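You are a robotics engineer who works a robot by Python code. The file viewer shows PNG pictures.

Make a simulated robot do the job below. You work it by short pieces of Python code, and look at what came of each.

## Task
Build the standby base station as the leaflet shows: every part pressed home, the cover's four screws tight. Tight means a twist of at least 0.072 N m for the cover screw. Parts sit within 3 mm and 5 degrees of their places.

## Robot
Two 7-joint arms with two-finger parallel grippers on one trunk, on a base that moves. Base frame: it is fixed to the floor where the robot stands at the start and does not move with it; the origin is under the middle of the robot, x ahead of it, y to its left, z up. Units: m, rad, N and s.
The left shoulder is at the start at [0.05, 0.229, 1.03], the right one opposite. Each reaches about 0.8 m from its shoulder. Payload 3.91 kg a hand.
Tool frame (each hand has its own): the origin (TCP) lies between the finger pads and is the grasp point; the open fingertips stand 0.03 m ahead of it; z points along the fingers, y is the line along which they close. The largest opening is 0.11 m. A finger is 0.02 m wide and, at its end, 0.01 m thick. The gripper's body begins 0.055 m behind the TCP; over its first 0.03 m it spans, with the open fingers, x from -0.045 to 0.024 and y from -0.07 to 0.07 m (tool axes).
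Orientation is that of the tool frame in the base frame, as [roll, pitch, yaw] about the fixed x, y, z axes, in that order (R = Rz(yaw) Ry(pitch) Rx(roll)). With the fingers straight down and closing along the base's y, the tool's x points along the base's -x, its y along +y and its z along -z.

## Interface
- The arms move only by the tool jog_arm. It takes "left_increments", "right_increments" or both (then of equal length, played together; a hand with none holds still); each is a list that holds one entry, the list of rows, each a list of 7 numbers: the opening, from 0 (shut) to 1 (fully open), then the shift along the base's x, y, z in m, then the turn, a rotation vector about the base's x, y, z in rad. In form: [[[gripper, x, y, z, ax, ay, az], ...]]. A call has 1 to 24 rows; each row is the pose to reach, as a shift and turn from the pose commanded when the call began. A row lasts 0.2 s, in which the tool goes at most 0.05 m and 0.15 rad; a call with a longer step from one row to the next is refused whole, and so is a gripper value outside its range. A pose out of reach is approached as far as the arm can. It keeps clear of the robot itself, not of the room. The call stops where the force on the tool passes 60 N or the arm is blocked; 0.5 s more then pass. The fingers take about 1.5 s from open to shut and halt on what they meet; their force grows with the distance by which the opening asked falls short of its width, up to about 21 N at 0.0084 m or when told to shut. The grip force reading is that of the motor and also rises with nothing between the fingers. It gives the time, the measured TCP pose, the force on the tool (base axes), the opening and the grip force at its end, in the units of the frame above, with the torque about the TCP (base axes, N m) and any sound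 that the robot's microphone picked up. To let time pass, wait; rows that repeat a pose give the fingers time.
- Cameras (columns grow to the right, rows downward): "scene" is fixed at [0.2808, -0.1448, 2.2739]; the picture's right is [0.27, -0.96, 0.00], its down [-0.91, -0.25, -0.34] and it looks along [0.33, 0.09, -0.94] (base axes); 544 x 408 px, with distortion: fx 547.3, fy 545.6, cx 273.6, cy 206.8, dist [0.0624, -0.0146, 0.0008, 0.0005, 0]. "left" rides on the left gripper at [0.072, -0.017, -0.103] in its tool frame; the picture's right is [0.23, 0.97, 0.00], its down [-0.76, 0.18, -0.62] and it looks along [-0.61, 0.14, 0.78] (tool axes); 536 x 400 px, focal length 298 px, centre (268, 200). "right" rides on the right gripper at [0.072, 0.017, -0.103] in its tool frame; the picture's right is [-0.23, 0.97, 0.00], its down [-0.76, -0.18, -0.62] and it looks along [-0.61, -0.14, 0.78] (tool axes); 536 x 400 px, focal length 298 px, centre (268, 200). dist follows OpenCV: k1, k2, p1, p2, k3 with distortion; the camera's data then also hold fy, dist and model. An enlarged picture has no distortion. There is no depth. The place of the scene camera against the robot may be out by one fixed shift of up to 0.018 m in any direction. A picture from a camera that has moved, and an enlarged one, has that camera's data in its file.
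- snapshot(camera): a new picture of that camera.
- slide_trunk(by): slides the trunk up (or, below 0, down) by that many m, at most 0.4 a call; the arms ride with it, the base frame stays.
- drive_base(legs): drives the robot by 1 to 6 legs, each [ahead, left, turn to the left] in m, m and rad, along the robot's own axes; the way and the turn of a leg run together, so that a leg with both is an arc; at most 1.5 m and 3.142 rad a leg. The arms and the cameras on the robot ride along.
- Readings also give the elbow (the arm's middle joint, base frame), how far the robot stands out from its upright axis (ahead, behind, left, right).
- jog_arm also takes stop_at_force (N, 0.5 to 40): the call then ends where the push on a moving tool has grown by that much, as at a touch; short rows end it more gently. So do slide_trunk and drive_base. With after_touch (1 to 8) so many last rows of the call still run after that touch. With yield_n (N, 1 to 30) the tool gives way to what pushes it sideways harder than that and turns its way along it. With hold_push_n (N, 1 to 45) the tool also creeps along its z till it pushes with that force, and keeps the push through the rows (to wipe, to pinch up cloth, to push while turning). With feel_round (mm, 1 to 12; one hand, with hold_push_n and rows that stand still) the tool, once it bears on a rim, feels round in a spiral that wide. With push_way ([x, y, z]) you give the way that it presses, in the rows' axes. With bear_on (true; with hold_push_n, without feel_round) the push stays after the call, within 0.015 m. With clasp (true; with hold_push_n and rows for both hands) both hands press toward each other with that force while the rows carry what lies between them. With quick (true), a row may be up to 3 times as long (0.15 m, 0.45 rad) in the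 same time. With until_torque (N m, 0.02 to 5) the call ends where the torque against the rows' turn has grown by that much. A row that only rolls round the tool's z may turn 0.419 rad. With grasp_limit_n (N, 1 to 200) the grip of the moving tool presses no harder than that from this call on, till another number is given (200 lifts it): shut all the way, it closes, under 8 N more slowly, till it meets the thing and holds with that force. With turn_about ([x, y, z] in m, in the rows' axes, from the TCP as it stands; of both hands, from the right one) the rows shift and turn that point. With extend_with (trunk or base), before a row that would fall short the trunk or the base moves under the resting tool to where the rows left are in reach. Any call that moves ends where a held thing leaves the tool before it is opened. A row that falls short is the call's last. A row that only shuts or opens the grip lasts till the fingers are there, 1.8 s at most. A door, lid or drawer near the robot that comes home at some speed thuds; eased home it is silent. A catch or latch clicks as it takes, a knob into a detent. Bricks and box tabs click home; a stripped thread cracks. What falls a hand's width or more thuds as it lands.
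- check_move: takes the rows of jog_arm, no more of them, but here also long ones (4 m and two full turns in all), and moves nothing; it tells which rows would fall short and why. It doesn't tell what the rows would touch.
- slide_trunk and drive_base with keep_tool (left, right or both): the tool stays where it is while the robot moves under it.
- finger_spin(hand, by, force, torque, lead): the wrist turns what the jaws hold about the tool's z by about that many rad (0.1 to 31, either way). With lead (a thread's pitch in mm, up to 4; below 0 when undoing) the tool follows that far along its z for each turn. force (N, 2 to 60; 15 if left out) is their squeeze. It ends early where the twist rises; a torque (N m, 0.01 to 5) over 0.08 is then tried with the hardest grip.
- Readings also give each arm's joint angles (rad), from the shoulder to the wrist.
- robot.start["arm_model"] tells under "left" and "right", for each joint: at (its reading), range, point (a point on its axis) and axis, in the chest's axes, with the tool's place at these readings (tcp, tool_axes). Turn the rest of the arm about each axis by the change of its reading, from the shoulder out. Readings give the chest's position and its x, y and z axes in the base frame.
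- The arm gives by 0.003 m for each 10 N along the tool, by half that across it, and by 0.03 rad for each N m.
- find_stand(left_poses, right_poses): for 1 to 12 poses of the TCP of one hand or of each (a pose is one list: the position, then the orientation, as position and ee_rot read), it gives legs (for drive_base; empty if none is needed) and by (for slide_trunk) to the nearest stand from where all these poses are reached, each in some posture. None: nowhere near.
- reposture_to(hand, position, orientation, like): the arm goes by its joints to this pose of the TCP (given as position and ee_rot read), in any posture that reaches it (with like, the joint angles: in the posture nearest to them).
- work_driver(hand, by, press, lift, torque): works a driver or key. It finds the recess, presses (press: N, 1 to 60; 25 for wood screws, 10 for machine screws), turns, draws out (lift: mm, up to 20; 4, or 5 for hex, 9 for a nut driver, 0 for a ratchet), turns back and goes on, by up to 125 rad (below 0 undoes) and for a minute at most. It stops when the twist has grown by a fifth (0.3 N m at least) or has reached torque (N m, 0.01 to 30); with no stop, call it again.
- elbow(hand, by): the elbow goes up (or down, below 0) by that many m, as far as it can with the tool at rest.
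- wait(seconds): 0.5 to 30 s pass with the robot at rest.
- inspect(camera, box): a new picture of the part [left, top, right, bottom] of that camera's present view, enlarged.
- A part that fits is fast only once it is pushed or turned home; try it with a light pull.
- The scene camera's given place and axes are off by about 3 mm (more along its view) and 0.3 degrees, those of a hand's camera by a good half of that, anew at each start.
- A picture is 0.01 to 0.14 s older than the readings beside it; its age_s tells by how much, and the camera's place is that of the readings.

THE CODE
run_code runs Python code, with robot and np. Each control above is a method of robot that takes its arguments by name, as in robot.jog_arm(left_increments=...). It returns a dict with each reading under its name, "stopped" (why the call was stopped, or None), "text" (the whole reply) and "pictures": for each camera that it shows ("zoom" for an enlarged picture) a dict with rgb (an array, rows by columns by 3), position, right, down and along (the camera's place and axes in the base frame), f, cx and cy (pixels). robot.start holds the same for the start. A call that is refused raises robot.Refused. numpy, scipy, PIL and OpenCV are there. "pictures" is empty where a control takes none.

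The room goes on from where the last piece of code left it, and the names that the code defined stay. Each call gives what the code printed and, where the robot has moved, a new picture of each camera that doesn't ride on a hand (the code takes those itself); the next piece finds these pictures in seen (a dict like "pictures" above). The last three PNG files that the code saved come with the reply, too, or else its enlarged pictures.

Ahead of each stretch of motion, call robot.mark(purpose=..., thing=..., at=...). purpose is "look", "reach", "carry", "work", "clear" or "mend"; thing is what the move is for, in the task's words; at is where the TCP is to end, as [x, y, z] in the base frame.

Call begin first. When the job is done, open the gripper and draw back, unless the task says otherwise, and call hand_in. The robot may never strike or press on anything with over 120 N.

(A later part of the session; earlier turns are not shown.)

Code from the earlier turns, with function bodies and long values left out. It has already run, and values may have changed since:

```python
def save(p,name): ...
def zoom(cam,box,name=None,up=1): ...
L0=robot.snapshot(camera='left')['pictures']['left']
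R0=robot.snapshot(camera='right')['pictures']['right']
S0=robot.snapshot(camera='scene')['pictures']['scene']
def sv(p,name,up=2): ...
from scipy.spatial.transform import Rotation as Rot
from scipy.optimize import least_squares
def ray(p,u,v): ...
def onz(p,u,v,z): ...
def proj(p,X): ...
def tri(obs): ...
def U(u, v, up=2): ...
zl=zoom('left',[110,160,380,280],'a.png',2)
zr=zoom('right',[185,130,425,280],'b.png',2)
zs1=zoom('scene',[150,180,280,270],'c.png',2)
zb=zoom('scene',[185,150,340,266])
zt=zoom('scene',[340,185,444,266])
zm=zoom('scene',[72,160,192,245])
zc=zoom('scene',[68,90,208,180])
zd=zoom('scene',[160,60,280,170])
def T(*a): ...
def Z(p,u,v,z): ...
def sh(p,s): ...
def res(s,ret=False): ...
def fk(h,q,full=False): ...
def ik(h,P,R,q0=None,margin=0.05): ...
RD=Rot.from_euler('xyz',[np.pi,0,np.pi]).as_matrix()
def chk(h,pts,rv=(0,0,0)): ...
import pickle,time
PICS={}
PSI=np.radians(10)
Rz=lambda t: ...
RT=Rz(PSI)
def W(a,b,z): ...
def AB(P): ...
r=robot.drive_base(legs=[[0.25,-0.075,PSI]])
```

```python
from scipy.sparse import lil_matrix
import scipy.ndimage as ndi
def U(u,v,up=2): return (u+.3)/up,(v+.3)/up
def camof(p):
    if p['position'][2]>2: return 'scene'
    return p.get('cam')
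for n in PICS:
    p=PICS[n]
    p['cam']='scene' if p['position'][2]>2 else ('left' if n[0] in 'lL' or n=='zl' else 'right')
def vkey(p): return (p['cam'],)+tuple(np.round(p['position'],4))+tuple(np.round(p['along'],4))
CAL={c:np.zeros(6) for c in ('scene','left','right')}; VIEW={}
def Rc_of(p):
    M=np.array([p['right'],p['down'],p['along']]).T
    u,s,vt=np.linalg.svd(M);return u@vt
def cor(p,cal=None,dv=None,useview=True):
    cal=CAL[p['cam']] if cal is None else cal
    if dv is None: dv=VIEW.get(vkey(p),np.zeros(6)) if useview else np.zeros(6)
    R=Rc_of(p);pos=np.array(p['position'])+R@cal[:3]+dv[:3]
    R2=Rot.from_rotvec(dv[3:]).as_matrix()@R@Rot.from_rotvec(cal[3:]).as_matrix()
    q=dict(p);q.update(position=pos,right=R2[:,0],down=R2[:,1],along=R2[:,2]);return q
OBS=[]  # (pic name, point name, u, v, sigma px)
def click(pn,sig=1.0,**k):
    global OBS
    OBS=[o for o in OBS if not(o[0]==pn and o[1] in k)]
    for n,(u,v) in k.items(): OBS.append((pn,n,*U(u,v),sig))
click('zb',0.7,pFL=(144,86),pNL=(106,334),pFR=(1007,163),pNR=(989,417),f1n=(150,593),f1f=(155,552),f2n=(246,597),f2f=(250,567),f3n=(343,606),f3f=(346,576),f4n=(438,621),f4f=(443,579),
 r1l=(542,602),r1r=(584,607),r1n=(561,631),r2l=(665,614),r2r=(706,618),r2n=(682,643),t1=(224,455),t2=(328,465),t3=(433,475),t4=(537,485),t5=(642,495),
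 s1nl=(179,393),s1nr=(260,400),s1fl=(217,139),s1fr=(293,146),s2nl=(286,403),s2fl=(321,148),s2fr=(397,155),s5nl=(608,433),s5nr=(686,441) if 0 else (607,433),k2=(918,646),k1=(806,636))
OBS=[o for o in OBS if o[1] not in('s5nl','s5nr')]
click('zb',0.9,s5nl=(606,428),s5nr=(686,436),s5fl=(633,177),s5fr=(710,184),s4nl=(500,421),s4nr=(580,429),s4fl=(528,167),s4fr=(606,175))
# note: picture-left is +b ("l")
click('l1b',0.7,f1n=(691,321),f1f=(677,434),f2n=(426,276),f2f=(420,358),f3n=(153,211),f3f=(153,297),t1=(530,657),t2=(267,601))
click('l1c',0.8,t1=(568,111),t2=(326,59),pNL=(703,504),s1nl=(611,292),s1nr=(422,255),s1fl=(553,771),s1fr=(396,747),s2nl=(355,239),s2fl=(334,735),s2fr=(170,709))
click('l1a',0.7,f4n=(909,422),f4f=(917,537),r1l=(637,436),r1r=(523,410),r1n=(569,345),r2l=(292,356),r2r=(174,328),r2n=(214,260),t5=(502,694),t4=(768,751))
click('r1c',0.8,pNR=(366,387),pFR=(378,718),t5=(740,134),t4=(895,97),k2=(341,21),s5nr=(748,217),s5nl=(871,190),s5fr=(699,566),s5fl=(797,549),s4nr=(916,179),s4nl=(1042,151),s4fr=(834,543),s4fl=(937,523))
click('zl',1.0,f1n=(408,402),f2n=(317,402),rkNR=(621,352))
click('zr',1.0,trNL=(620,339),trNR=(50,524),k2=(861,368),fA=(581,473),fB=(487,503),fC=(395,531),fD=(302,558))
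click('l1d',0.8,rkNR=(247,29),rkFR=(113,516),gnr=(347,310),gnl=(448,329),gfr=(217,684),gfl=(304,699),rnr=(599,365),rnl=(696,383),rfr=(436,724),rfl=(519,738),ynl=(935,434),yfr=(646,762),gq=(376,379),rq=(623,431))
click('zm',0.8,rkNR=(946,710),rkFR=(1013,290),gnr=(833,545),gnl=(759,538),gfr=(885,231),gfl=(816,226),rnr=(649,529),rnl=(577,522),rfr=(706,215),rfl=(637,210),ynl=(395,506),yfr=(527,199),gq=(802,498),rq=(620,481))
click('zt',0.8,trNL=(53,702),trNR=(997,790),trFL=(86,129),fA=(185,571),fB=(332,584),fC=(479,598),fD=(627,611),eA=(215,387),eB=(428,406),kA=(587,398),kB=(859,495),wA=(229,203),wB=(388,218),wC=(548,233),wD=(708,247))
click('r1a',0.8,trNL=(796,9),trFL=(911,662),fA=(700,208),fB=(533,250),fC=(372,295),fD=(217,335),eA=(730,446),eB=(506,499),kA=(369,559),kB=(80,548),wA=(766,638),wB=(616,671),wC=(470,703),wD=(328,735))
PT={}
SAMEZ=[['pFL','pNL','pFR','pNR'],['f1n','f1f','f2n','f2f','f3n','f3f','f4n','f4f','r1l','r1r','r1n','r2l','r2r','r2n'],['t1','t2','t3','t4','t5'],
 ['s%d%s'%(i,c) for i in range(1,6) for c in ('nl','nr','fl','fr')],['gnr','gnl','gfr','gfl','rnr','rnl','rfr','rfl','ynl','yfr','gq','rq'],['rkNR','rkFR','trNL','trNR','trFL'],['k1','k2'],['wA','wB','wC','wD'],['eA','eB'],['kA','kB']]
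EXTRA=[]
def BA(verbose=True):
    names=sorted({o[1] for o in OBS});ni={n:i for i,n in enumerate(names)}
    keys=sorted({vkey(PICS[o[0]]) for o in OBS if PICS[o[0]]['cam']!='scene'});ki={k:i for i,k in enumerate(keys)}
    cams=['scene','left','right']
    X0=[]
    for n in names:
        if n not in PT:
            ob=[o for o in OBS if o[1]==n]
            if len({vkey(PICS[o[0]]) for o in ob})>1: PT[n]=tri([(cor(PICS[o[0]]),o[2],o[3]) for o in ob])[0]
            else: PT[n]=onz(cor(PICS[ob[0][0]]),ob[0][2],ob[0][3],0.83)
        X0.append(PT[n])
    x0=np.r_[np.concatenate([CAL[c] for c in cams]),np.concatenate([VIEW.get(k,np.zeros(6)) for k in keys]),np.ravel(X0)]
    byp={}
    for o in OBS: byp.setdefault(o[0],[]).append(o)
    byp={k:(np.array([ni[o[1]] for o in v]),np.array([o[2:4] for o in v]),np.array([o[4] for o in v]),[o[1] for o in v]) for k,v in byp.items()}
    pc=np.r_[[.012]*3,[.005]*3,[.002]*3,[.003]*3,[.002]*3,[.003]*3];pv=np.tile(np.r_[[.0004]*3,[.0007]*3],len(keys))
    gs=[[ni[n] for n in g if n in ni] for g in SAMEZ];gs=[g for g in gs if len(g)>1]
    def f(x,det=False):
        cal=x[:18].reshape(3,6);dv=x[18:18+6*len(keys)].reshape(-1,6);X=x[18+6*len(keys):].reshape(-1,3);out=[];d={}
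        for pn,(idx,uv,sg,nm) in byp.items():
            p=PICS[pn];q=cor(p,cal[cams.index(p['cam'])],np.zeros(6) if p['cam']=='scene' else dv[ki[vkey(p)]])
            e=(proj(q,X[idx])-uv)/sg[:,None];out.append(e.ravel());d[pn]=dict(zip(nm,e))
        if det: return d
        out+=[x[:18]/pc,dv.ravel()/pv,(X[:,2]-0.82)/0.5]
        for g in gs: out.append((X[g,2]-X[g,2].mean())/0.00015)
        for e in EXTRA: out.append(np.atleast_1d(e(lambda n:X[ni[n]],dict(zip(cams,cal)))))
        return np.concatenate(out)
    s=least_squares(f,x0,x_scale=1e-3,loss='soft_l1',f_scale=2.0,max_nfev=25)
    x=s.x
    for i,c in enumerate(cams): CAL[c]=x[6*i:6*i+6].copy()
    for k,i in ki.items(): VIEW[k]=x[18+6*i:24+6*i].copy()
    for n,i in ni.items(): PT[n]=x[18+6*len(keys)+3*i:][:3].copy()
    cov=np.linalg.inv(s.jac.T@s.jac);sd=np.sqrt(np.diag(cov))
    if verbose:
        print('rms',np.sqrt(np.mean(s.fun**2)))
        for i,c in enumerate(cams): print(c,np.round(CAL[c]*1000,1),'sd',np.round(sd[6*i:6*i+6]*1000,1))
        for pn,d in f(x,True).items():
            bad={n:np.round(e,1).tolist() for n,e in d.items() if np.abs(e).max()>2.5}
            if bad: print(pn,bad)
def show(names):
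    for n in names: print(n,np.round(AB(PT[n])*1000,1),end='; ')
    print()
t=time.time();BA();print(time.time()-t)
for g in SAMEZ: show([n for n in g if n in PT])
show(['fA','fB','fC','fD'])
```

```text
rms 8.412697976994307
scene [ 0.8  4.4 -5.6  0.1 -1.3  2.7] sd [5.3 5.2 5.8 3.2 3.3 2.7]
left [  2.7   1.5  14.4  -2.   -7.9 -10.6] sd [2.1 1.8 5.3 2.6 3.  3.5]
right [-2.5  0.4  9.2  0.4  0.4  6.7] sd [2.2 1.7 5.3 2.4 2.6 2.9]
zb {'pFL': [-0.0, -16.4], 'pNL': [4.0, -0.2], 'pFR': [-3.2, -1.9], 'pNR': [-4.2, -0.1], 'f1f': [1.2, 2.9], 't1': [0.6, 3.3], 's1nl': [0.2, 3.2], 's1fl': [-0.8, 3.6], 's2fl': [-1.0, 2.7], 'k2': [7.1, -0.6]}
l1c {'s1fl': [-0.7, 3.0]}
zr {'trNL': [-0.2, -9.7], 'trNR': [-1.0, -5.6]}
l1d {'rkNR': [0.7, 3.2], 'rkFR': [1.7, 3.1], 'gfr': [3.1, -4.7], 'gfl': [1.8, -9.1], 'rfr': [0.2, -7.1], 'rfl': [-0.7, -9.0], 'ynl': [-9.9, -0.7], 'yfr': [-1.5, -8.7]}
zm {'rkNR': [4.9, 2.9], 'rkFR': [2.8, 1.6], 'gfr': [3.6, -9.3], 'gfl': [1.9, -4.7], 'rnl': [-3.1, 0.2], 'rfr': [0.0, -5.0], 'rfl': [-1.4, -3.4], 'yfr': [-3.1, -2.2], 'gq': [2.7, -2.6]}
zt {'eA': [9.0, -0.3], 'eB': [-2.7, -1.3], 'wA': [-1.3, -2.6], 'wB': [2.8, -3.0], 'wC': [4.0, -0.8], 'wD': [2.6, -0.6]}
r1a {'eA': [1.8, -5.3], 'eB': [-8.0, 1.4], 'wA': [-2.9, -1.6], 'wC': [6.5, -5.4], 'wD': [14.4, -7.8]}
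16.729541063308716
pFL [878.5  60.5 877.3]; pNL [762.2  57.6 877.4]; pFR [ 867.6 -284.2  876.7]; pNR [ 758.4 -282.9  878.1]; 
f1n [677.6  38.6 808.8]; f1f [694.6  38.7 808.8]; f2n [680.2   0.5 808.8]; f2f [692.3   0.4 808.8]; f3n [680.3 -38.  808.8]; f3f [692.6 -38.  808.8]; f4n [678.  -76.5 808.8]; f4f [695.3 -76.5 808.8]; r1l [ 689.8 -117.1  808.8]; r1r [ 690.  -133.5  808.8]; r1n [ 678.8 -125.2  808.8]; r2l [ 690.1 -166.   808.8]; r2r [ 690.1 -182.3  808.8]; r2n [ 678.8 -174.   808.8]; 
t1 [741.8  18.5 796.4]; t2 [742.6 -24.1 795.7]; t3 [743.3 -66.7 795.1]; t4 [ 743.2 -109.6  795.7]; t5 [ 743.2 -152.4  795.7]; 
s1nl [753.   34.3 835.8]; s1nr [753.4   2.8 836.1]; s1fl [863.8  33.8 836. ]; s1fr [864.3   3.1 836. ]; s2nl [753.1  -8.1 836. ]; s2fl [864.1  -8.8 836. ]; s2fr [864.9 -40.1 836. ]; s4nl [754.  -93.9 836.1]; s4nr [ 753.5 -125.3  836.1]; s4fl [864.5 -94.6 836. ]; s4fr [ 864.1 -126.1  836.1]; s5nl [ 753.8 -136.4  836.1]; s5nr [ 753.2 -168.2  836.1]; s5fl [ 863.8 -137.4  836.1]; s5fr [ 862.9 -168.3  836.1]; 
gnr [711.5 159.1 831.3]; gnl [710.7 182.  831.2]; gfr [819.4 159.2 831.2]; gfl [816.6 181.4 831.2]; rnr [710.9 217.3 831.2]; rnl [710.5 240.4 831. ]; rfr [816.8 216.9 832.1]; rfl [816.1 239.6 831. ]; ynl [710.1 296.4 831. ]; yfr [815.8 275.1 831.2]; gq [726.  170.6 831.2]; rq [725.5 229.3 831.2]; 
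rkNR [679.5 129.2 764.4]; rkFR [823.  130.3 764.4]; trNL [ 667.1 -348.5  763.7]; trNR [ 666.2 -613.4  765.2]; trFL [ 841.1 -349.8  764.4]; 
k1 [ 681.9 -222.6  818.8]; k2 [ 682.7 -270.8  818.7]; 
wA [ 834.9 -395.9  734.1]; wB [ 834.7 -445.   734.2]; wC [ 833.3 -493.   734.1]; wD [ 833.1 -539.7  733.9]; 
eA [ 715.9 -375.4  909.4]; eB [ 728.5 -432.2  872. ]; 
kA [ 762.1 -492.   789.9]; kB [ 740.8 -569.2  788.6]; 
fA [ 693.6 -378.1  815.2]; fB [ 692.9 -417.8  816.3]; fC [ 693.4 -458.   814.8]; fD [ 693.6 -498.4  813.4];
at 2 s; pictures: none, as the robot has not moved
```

```python
def GN(f,x0,it=8,eps=1e-6,rob=3.0,groups=None):
    x=x0.copy()
    for k in range(it):
        r0=f(x);J=np.zeros((len(r0),len(x)))
        for i in range(len(x)):
            xx=x.copy();xx[i]+=eps;J[:,i]=(f(xx)-r0)/eps
        w=np.ones(len(r0)) if (k<2 or not rob) else 1/np.sqrt(np.maximum(1,np.abs(r0)/rob))
        dx=np.linalg.lstsq(J*w[:,None],-r0*w,rcond=None)[0];x=x+dx
        if np.abs(dx).max()<1e-5 and k>=2: break
    Jw=J*w[:,None]
    return x,f(x),np.sqrt(np.abs(np.diag(np.linalg.pinv(Jw.T@Jw))))
def BA(verbose=True,it=6):
    names=sorted({o[1] for o in OBS});ni={n:i for i,n in enumerate(names)}
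    keys=sorted({vkey(PICS[o[0]]) for o in OBS if PICS[o[0]]['cam']!='scene'});ki={k:i for i,k in enumerate(keys)}
    cams=['scene','left','right'];X0=[]
    for n in names:
        if n not in PT:
            ob=[o for o in OBS if o[1]==n]
            if len({vkey(PICS[o[0]]) for o in ob})>1: PT[n]=tri([(cor(PICS[o[0]]),o[2],o[3]) for o in ob])[0]
            else: PT[n]=onz(cor(PICS[ob[0][0]]),ob[0][2],ob[0][3],0.82)
        X0.append(PT[n])
    x0=np.r_[np.concatenate([CAL[c] for c in cams]),np.concatenate([VIEW.get(k,np.zeros(6)) for k in keys]),np.ravel(X0)]
    byp={}
    for o in OBS: byp.setdefault(o[0],[]).append(o)
    byp={k:(np.array([ni[o[1]] for o in v]),np.array([o[2:4] for o in v]),np.array([o[4] for o in v]),[o[1] for o in v],Rc_of(PICS[k]),cams.index(PICS[k]['cam']),ki.get(vkey(PICS[k]),-1)) for k,v in byp.items()}
    pc=np.r_[[.012]*3,[.005]*3,[.002]*3,[.003]*3,[.002]*3,[.003]*3];pv=np.tile(np.r_[[.0004]*3,[.0007]*3],len(keys))
    gs=[[ni[n] for n in g if n in ni] for g in SAMEZ];gs=[g for g in gs if len(g)>1]
    nk=len(keys)
    def f(x,det=False):
        cal=x[:18].reshape(3,6);dv=np.vstack([x[18:18+6*nk].reshape(-1,6),np.zeros(6)]);X=x[18+6*nk:].reshape(-1,3);out=[];d={}
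        RC=Rot.from_rotvec(cal[:,3:]).as_matrix();RV=Rot.from_rotvec(dv[:,3:]).as_matrix()
        for pn,(idx,uv,sg,nm,R,ci,vi) in byp.items():
            p=PICS[pn];Y=(X[idx]-(p['position']+R@cal[ci,:3]+dv[vi,:3]))@(RV[vi]@R@RC[ci])
            e=(Y[:,:2]/Y[:,2:]*p['f']+[p['cx'],p['cy']]-uv)/sg[:,None];out.append(e.ravel())
            if det: d[pn]=dict(zip(nm,e))
        if det: return d
        out+=[x[:18]/pc,dv[:-1].ravel()/pv,(X[:,2]-0.82)/0.5]
        for g in gs: out.append((X[g,2]-X[g,2].mean())/0.0002)
        for e in EXTRA: out.append(np.atleast_1d(e(lambda n:X[ni[n]],dict(zip(cams,cal)))))
        return np.concatenate(out)
    x,r,sd=GN(f,x0,it)
    for i,c in enumerate(cams): CAL[c]=x[6*i:6*i+6].copy()
    for k,i in ki.items(): VIEW[k]=x[18+6*i:24+6*i].copy()
    for n,i in ni.items(): PT[n]=x[18+6*nk+3*i:][:3].copy()
    if verbose:
        print('rms',np.sqrt(np.mean(r**2)))
        for i,c in enumerate(cams): print(c,np.round(CAL[c]*1000,1),'sd',np.round(sd[6*i:6*i+6]*1000,1))
        for pn,d in f(x,True).items():
            bad={n:np.round(e,1).tolist() for n,e in d.items() if np.abs(e).max()>2.5}
            if bad: print(pn,bad)
PT.clear();VIEW.clear()
for c in CAL: CAL[c]=np.zeros(6)
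t=time.time();BA();print(time.time()-t)
for g in SAMEZ: show([n for n in g if n in PT])
show(['fA','fB','fC','fD'])
```

```text
rms 0.3231382533589822
scene [-5.1 11.   7.3 -0.7  0.2 -4.8] sd [4.3 4.3 3.9 2.9 2.8 1.7]
left [-1.3  0.8 -0.3 -1.4  0.5 -2.6] sd [1.5 1.5 1.4 2.1 2.1 1.8]
right [ 0.1 -1.9 -1.   2.7  2.2 -1.2] sd [1.7 1.6 1.5 2.2 2.2 1.8]
1.141603708267212
pFL [847.   56.4 899.6]; pNL [743.4  56.1 899.6]; pFR [ 847.5 -279.5  899.6]; pNR [ 743.4 -279.4  899.6]; 
f1n [666.6  37.8 820.3]; f1f [683.4  38.  820.3]; f2n [669.    0.  820.3]; f2f [680.9  -0.1 820.3]; f3n [668.9 -38.1 820.3]; f3f [681.  -38.1 820.3]; f4n [666.5 -76.  820.3]; f4f [683.5 -76.1 820.3]; r1l [ 677.9 -116.   820.3]; r1r [ 677.9 -132.1  820.3]; r1n [ 667.  -124.   820.2]; r2l [ 677.9 -163.9  820.3]; r2r [ 677.8 -179.9  820.2]; r2n [ 666.8 -171.8  820.3]; 
t1 [730.3  18.  807.7]; t2 [730.4 -24.  807.7]; t3 [730.2 -66.  807.7]; t4 [ 730.5 -108.2  807.7]; t5 [ 730.5 -150.2  807.7]; 
s1nl [740.4  33.4 848.8]; s1nr [740.7   2.2 848.8]; s1fl [849.   33.  848.8]; s1fr [849.5   2.7 848.8]; s2nl [740.3  -8.5 848.8]; s2fl [849.4  -9.  848.8]; s2fr [849.8 -39.7 848.8]; s4nl [741.2 -92.7 848.8]; s4nr [ 740.9 -123.6  848.8]; s4fl [849.4 -92.7 848.8]; s4fr [ 849.2 -123.6  848.8]; s5nl [ 741.5 -134.3  848.8]; s5nr [ 741.2 -165.5  848.8]; s5fl [ 849.1 -134.6  848.8]; s5fr [ 848.6 -164.8  848.8]; 
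gnr [685.5 148.2 876.7]; gnl [685.1 169.5 876.7]; gfr [784.9 148.7 876.7]; gfl [784.5 169.7 876.7]; rnr [685.4 202.2 876.7]; rnl [684.9 223.3 876.7]; rfr [784.7 202.8 876.7]; rfl [784.3 223.7 876.7]; ynl [684.6 277.3 876.7]; yfr [784.6 256.9 876.7]; gq [699.  159.1 876.7]; rq [698.9 213.3 876.7]; 
rkNR [665.7 127.2 783. ]; rkFR [805.7 127.8 783. ]; trNL [ 656.8 -343.2  783. ]; trNR [ 657.  -602.4  783. ]; trFL [ 826.4 -343.1  783. ]; 
k1 [ 674.7 -219.6  819.5]; k2 [ 675.2 -264.1  819.5]; 
wA [ 801.3 -382.6  800. ]; wB [ 801.4 -427.4  800. ]; wC [ 801.4 -472.3  800. ]; wD [ 801.8 -517.3  800. ]; 
eA [ 738.1 -377.9  824.6]; eB [ 738.3 -436.3  824.6]; 
kA [ 752.4 -483.7  803.2]; kB [ 731.7 -559.2  803.2]; 
fA [ 686.3 -372.8  818.9]; fB [ 685.9 -412.5  820.3]; fC [ 686.6 -452.6  819.3]; fD [ 686.9 -492.8  818.6];
at 2 s; pictures: none, as the robot has not moved
```

```python
def Zc(pn,u,v,z): return AB(onz(cor(PICS[pn]),*U(u,v),z))
click('zd',0.8,c1=(814,610));click('r1c',1.0,c1=(975,764));BA(False);show(['c1'])
zt0=0.781
print('cell2 nub',Zc('zd',778,152,PT['c1'][2]),'cell top dia',np.linalg.norm(Zc('zd',753,620,PT['c1'][2]-.004)-Zc('zd',877,620,PT['c1'][2]-.004)))
print('cover holes',[Zc('zc',u,v,zt0+.003) for u,v in [(144,252),(998,324),(959,567),(87,492)]])
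print('driver',Zc('zd',633,305,zt0+.005),Zc('zd',182,130,zt0+.015),Zc('zd',408,215,zt0+.012))
print('edge',AB(onz(cor(PICS['zs1']),*U(0,632),zt0)),AB(onz(cor(PICS['zs1']),*U(1080,731),zt0)))
sc=dict(seen['scene']);sc['cam']='scene'
for z in (0.2,0.4,0.75): print('dark front',z,AB(onz(cor(sc),230,322,z)))
for z in (1.2,1.4): print('cage',z,AB(onz(cor(sc),228,305,z)))
a=zoom('scene',[110,270,350,408],'a.png',2)
def test(a0,b0,zc_):
    out=[]
    for h,n,(a,b,z),tilt in [('left','rack',(0.735,0.375,0.89),0),('left','rackup',(0.735,0.16,0.98),0),('left','slot',(0.795,-0.15,0.98),0),('left','cell1',(0.935,-0.073,0.85),0),
        ('left','cell2',(1.135,-0.038,0.84),40),('left','ring',(0.83,-0.22,0.88),40),('left','cover',(0.97,0.29,0.82),0),('left','covup',(0.795,-0.11,0.97),0),
        ('right','fuse',(0.686,-0.373,0.84),0),('right','fuseup',(0.686,-0.373,0.90),0),('right','sock',(0.675,0.038,0.86),0),('right','knob',(0.675,-0.264,0.85),0),('right','post',(0.847,0.056,0.94),0),('right','screw',(0.80,-0.517,0.82),0)]:
        R=Rot.from_euler('y',-np.radians(tilt)).as_matrix()@RD
        q,e=ik(h,np.array([a-a0,b-b0,z-zc_]),R,margin=0.12)
        out.append('%s:%s'%(n,'ok' if e<0.01 else '%.2f'%e))
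    print(a0,b0,zc_,' '.join(out))
for zc_ in (1.03,1.08,1.13): test(0.395,-0.11,zc_)
```

```text
c1 [936.2 -72.3 869.4]; 
cell2 nub [ 1.1356 -0.0362  0.8694] cell top dia 0.047181907454370925
cover holes [array([1.0187, 0.4574, 0.784 ]), array([1.0204, 0.1217, 0.784 ]), array([0.9163, 0.1212, 0.784 ]), array([0.9145, 0.4569, 0.784 ])]
driver [1.1099 0.0244 0.786 ] [1.1684 0.221  0.796 ] [1.139  0.1218 0.793 ]
edge [0.612  0.1929 0.781 ] [ 0.6138 -0.1684  0.781 ]
dark front 0.2 [ 0.5185 -0.0009  0.2   ]
dark front 0.4 [ 0.4918 -0.0189  0.4   ]
dark front 0.75 [ 0.4451 -0.0505  0.75  ]
cage 1.2 [ 0.4169 -0.0831  1.2   ]
cage 1.4 [ 0.3842 -0.1026  1.4   ]
0.395 -0.11 1.03 rack:ok rackup:ok slot:ok cell1:ok cell2:ok ring:ok cover:ok covup:ok fuse:0.12 fuseup:0.07 sock:ok knob:0.13 post:0.10 screw:ok
0.395 -0.11 1.08 rack:ok rackup:ok slot:ok cell1:ok cell2:ok ring:ok cover:ok covup:ok fuse:0.09 fuseup:0.12 sock:ok knob:0.11 post:0.07 screw:ok
0.395 -0.11 1.13 rack:ok rackup:ok slot:ok cell1:ok cell2:ok ring:ok cover:ok covup:ok fuse:ok fuseup:0.10 sock:ok knob:0.02 post:0.07 screw:ok
at 2 s; pictures: a.png
```

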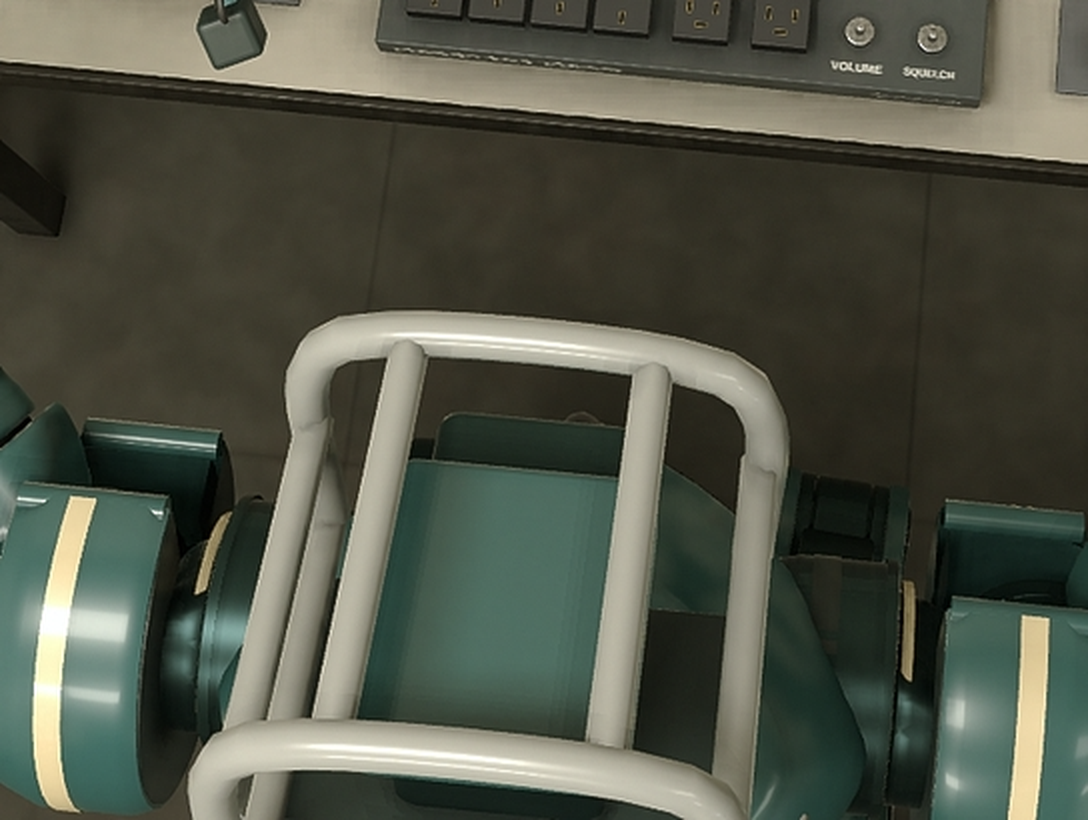

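```python
for z in (0.2,0.3,0.4,0.6,0.8,1.0): 
    a['cam']='scene';print(z,AB(onz(cor(a),*U(582,420),z)))
robot.mark(purpose='reach',thing='the work table with the base station',at=[0.73,0.22,1.08])
r=robot.drive_base(legs=[[0.14,0.0,0.0]])
print(r['stopped'],r['robot x, y, heading'])
r=robot.slide_trunk(by=0.10,keep_tool='both')
print(r['text']);ST=r
```

```text
0.2 [ 0.5053 -0.0351  0.2   ]
0.3 [ 0.4926 -0.0425  0.3   ]
0.4 [ 0.4799 -0.0498  0.4   ]
0.6 [ 0.4545 -0.0646  0.6   ]
0.8 [ 0.4291 -0.0793  0.8   ]
1.0 [ 0.4037 -0.094   1.    ]
None [0.3917, -0.0234, 0.174]
time: 5.8
left_position: [0.7285, 0.2164, 1.0796]
left_ee_rot: [3.141, -0.002, -2.97]
left_force: [0.3, -0.9, -0.6]
left_ft_torque: [0.04, -0.02, 0.0]
left_gripper_width: 0.1101
left_grasp_force: 0.0
left_joint angles: [1.831, 0.853, -1.391, 2.028, 1.901, -1.827, 1.234]
left_elbow: [0.5708, 0.455, 1.1905]
right_position: [0.8848, -0.2135, 1.0946]
right_ee_rot: [3.14, 0.001, -2.97]
right_force: [-0.4, 0.3, -0.4]
right_ft_torque: [0.0, 0.0, 0.0]
right_gripper_width: 0.11
right_grasp_force: 0.1
right_joint angles: [1.976, 0.913, -1.62, 1.689, -1.288, 1.81, -2.335]
right_elbow: [0.7046, -0.4445, 1.2077]
trunk travel left (down, up): [-0.35, 0.153]
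robot x, y, heading: [0.3908, -0.028, 0.172]
stands out: [0.502, 0.295, 0.513, 0.526]
chest position: [0.3905, -0.0305, 1.1283]
chest axes: [[0.9854, 0.1702, -0.0001], [-0.1702, 0.9854, 0.0], [0.0001, 0.0, 1.0]]
at 6 s; pictures: scene
```

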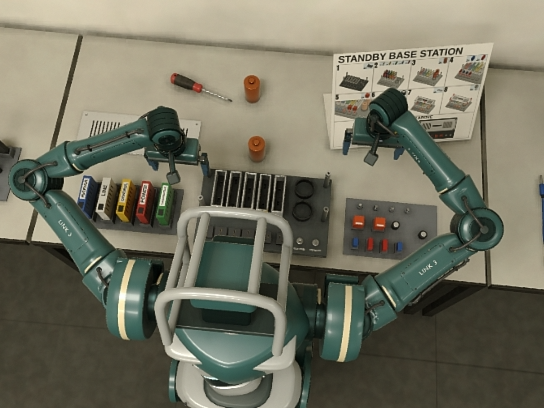

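```python
def pose(r,h): return np.array(r[h+'_position']),Rot.from_euler('xyz',r[h+'_ee_rot']).as_matrix()
def Z6(cam,box,name=None):
    p=zoom(cam,box);p['cam']=cam
    p['st']={k:ST[k] for k in ST if k not in('pictures','text')}
    if name: PICS[name]=p
    return p
def snap(cam,name=None):
    r=robot.snapshot(camera=cam);p=r['pictures'][cam];p['cam']=cam
    p['st']={k:ST[k] for k in ST if k not in('pictures','text')}
    if name: PICS[name]=p
    return p
p=snap('left','L2');q=snap('right','R2')
print(robot.snapshot(camera='left').keys())
for h,ps in (('left',[(L0,robot.start),(PICS['L2'],ST)]),('right',[(R0,robot.start),(PICS['R2'],ST)])):
    for p_,s_ in ps:
        P,R=pose(s_,h);print(h,(p_['position']-P)@R*1000,Rot.from_matrix(R.T@Rc_of(p_)).as_rotvec())
im=np.hstack([PICS['lf1']['rgb'],PICS['lf2']['rgb']]);print(im.shape)
sv(PICS['lf1'],'a.png');sv(PICS['lf2'],'b.png');sv(p,'c.png')
```

```text
dict_keys(['stopped', 'text', 'taken', 'pictures'])
left [  72.2761  -17.5533 -104.0382] [-0.5687 -0.4499  1.2856]
left [  72.276   -16.9831 -103.5657] [-0.5675 -0.4517  1.2879]
right [  69.4063   15.4096 -104.9092] [-0.478  -0.6028  1.724 ]
right [  72.9134   14.5442 -103.7499] [-0.4752 -0.6041  1.7239]
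(400, 1072, 3)
at 6 s; pictures: a.png, b.png, c.png
```

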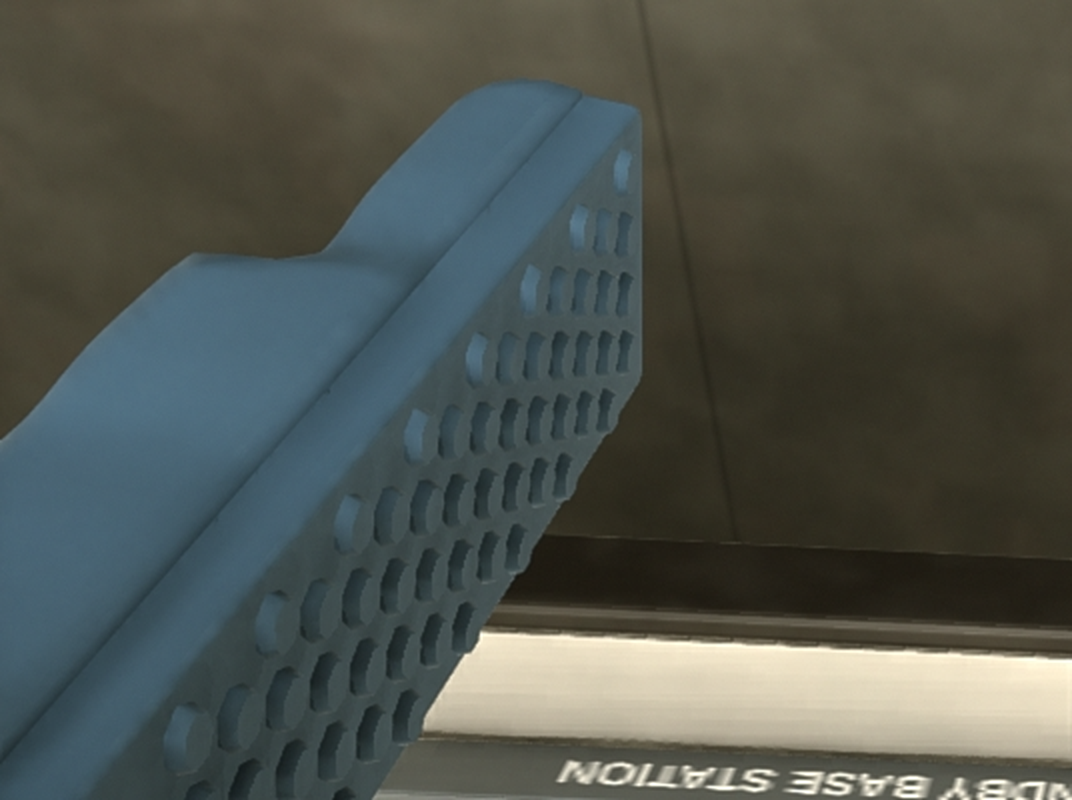

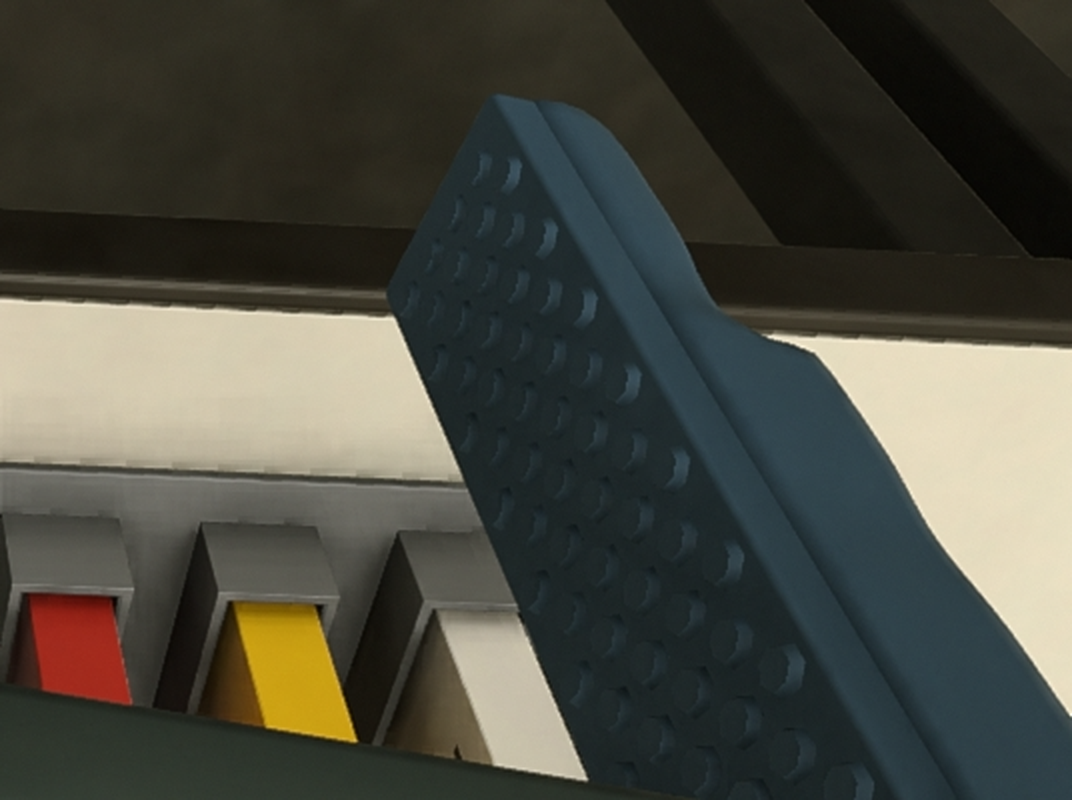

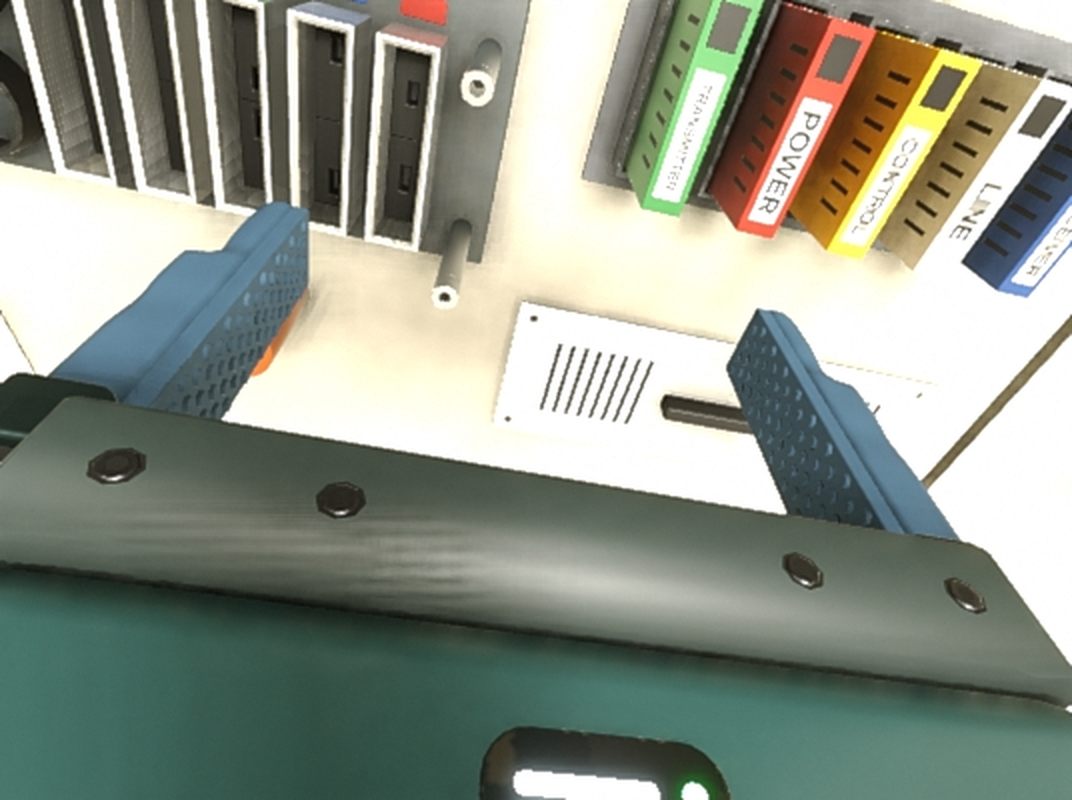

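```python
print(ST['left_joint angles'],ST['left_position'],ST['left_ee_rot'])
def nomRc(h):
    ps=[(L0,robot.start),(PICS['L2'],ST)] if h=='left' else [(R0,robot.start),(PICS['R2'],ST)]
    return Rot.from_matrix([pose(s,h)[1].T@Rc_of(p) for p,s in ps]).mean().as_matrix()
RCN={h:nomRc(h) for h in ('left','right')}
def toolcam(p,x,h):
    R=RCN[h]@Rot.from_rotvec(x[3:6]).as_matrix();q=dict(p);q.update(position=x[:3],right=R[:,0],down=R[:,1],along=R[:,2]);return q
def fcal(h,pts,lines,p0):
    def f(x):
        out=[]
        for pn,sx,sy,u,v in pts: out+=list((proj(toolcam(PICS[pn],x,h),[sx*x[6],sy*0.055,0.03])-U(u,v))/1.5)
        for pn,sx,sy,u,v in lines:
            o,d=ray(toolcam(PICS[pn],x,h),*U(u,v));X=o+d*(sy*0.055-o[1])/d[1];out.append((X[0]-sx*(x[6]+x[7]*(0.03-X[2])))/0.0002)
        return np.r_[out,(x[:3]-p0)/0.003,x[3:6]/0.003,(x[6]-0.01)/0.002,x[7]/0.05]
    x,r,sd=GN(f,np.r_[p0,0,0,0,0.01,0]);print(np.round(x*1000,2),np.round(sd*1000,2),np.round(r,1));return x
XL=fcal('left',[('lf1',1,-1,641,109),('lf1',-1,-1,641,383),('lf2',1,1,494,94),('lf2',-1,1,387,297)],[('lf1',1,-1,85,800),('lf1',-1,-1,378,800),('lf2',1,1,900,800),('lf2',-1,1,589,782)],np.array([.0722,-.0172,-.1035]))
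TC={'left':XL[:6]}
# finger outline on the near face (x=+0.01)
for pn,pts in (('lf1',[(582,94),(520,79),(460,100),(380,180),(325,251),(193,254),(90,345),(0,440)]),):
    for u,v in pts:
        o,d=ray(toolcam(PICS[pn],XL,'left'),*U(u,v));print(np.round((o+d*(0.01-o[0])/d[0])*1000,1),end=' ')
sv(PICS['rf1'],'a.png');sv(PICS['rf2'],'b.png')
```

```text
[1.831, 0.853, -1.391, 2.028, 1.901, -1.827, 1.234] [0.7285, 0.2164, 1.0796] [3.141, -0.002, -2.97]
[  70.58  -16.33 -101.81    0.02   -0.79   -1.76    9.68    1.62] [0.23 0.32 0.34 2.2  2.2  1.28 0.11 2.64] [-0.2  0.1  0.1 -0.  -0.  -0.  -0.4 -0.   0.1  0.1 -0.1 -0.1 -0.5  0.3
  0.6  0.  -0.3 -0.6 -0.2  0. ]
[ 10.  -58.4  29.7] [ 10.  -62.2  29.9] [ 10.  -64.1  25.2] [ 10.  -64.1  13.3] [ 10.  -63.5   4.3] [ 10.  -68.7   1.3] [ 10.  -68.9  -8.8] [ 10.  -68.5 -17.7]
at 6 s; pictures: a.png, b.png
```

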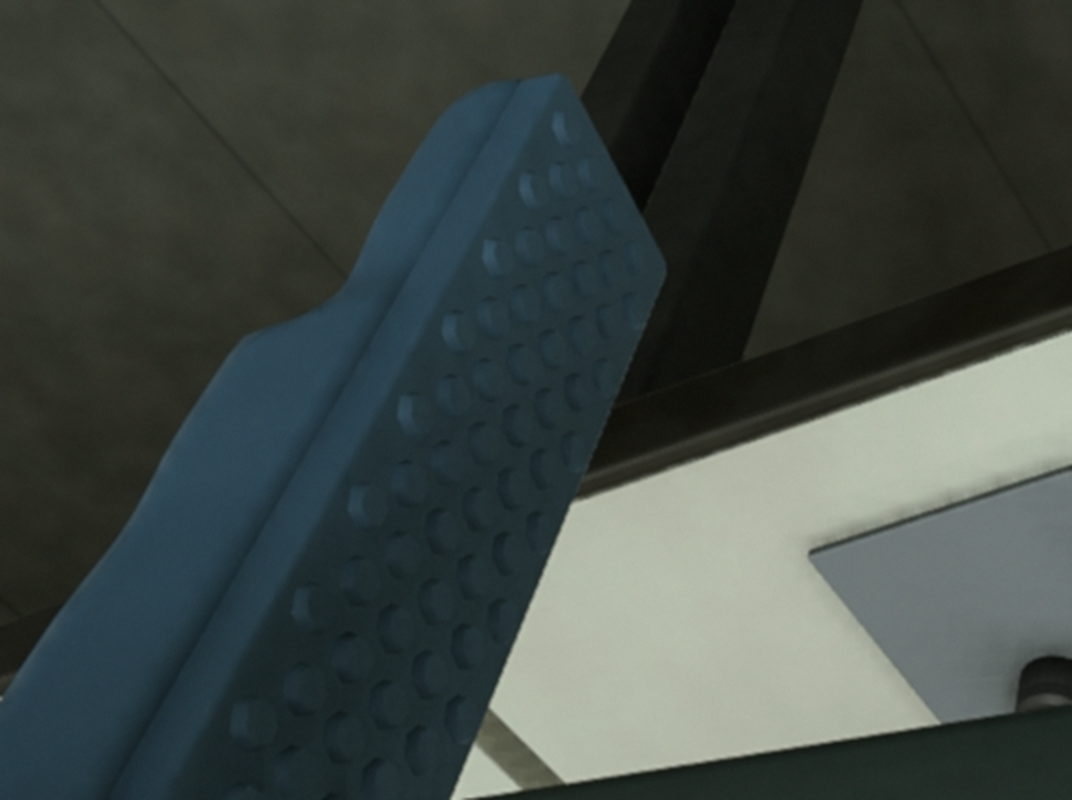

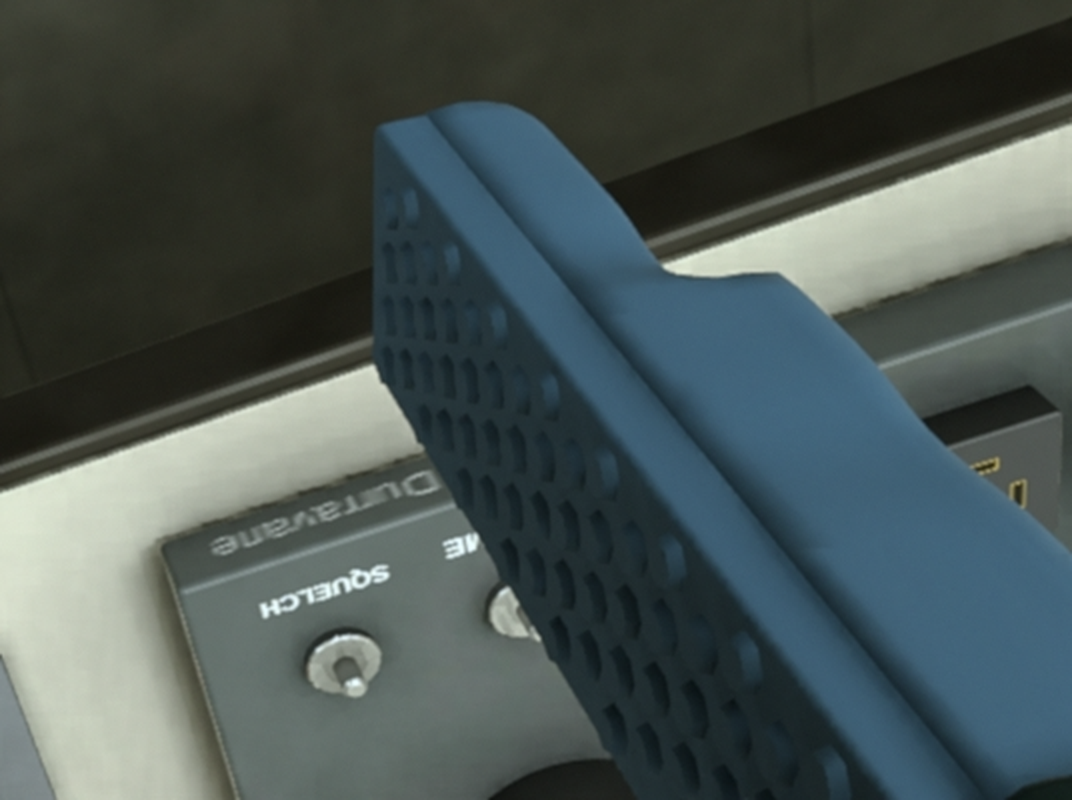

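```python
XR=fcal('right',[('rf1',1,-1,562,74),('rf1',-1,-1,668,268),('rf2',1,1,376,127),('rf2',-1,1,375,363)],[('rf1',1,-1,172,800),('rf1',-1,-1,452,800),('rf2',1,1,905,800),('rf2',-1,1,632,800)],np.array([.0715,.0155,-.104]))
TC['right']=XR[:6]
Z6('left',[130,0,280,160],'l2a');Z6('left',[290,0,536,160],'l2b');Z6('left',[235,135,385,235],'l2c')
sv(PICS['l2a'],'a.png');sv(PICS['l2b'],'b.png');sv(PICS['l2c'],'c.png')
```

```text
[  74.02   16.22 -101.33    0.9     6.08    1.      9.48    7.51] [0.23 0.32 0.36 2.22 2.19 1.34 0.12 2.66] [ 0.6  0.  -0.3  0.1 -0.4 -0.1 -0.5  0.6 -2.9  2.   2.7 -2.4  0.8  0.2
  0.9  0.3  2.   0.3 -0.3  0.2]
at 6 s; pictures: a.png, b.png, c.png
```

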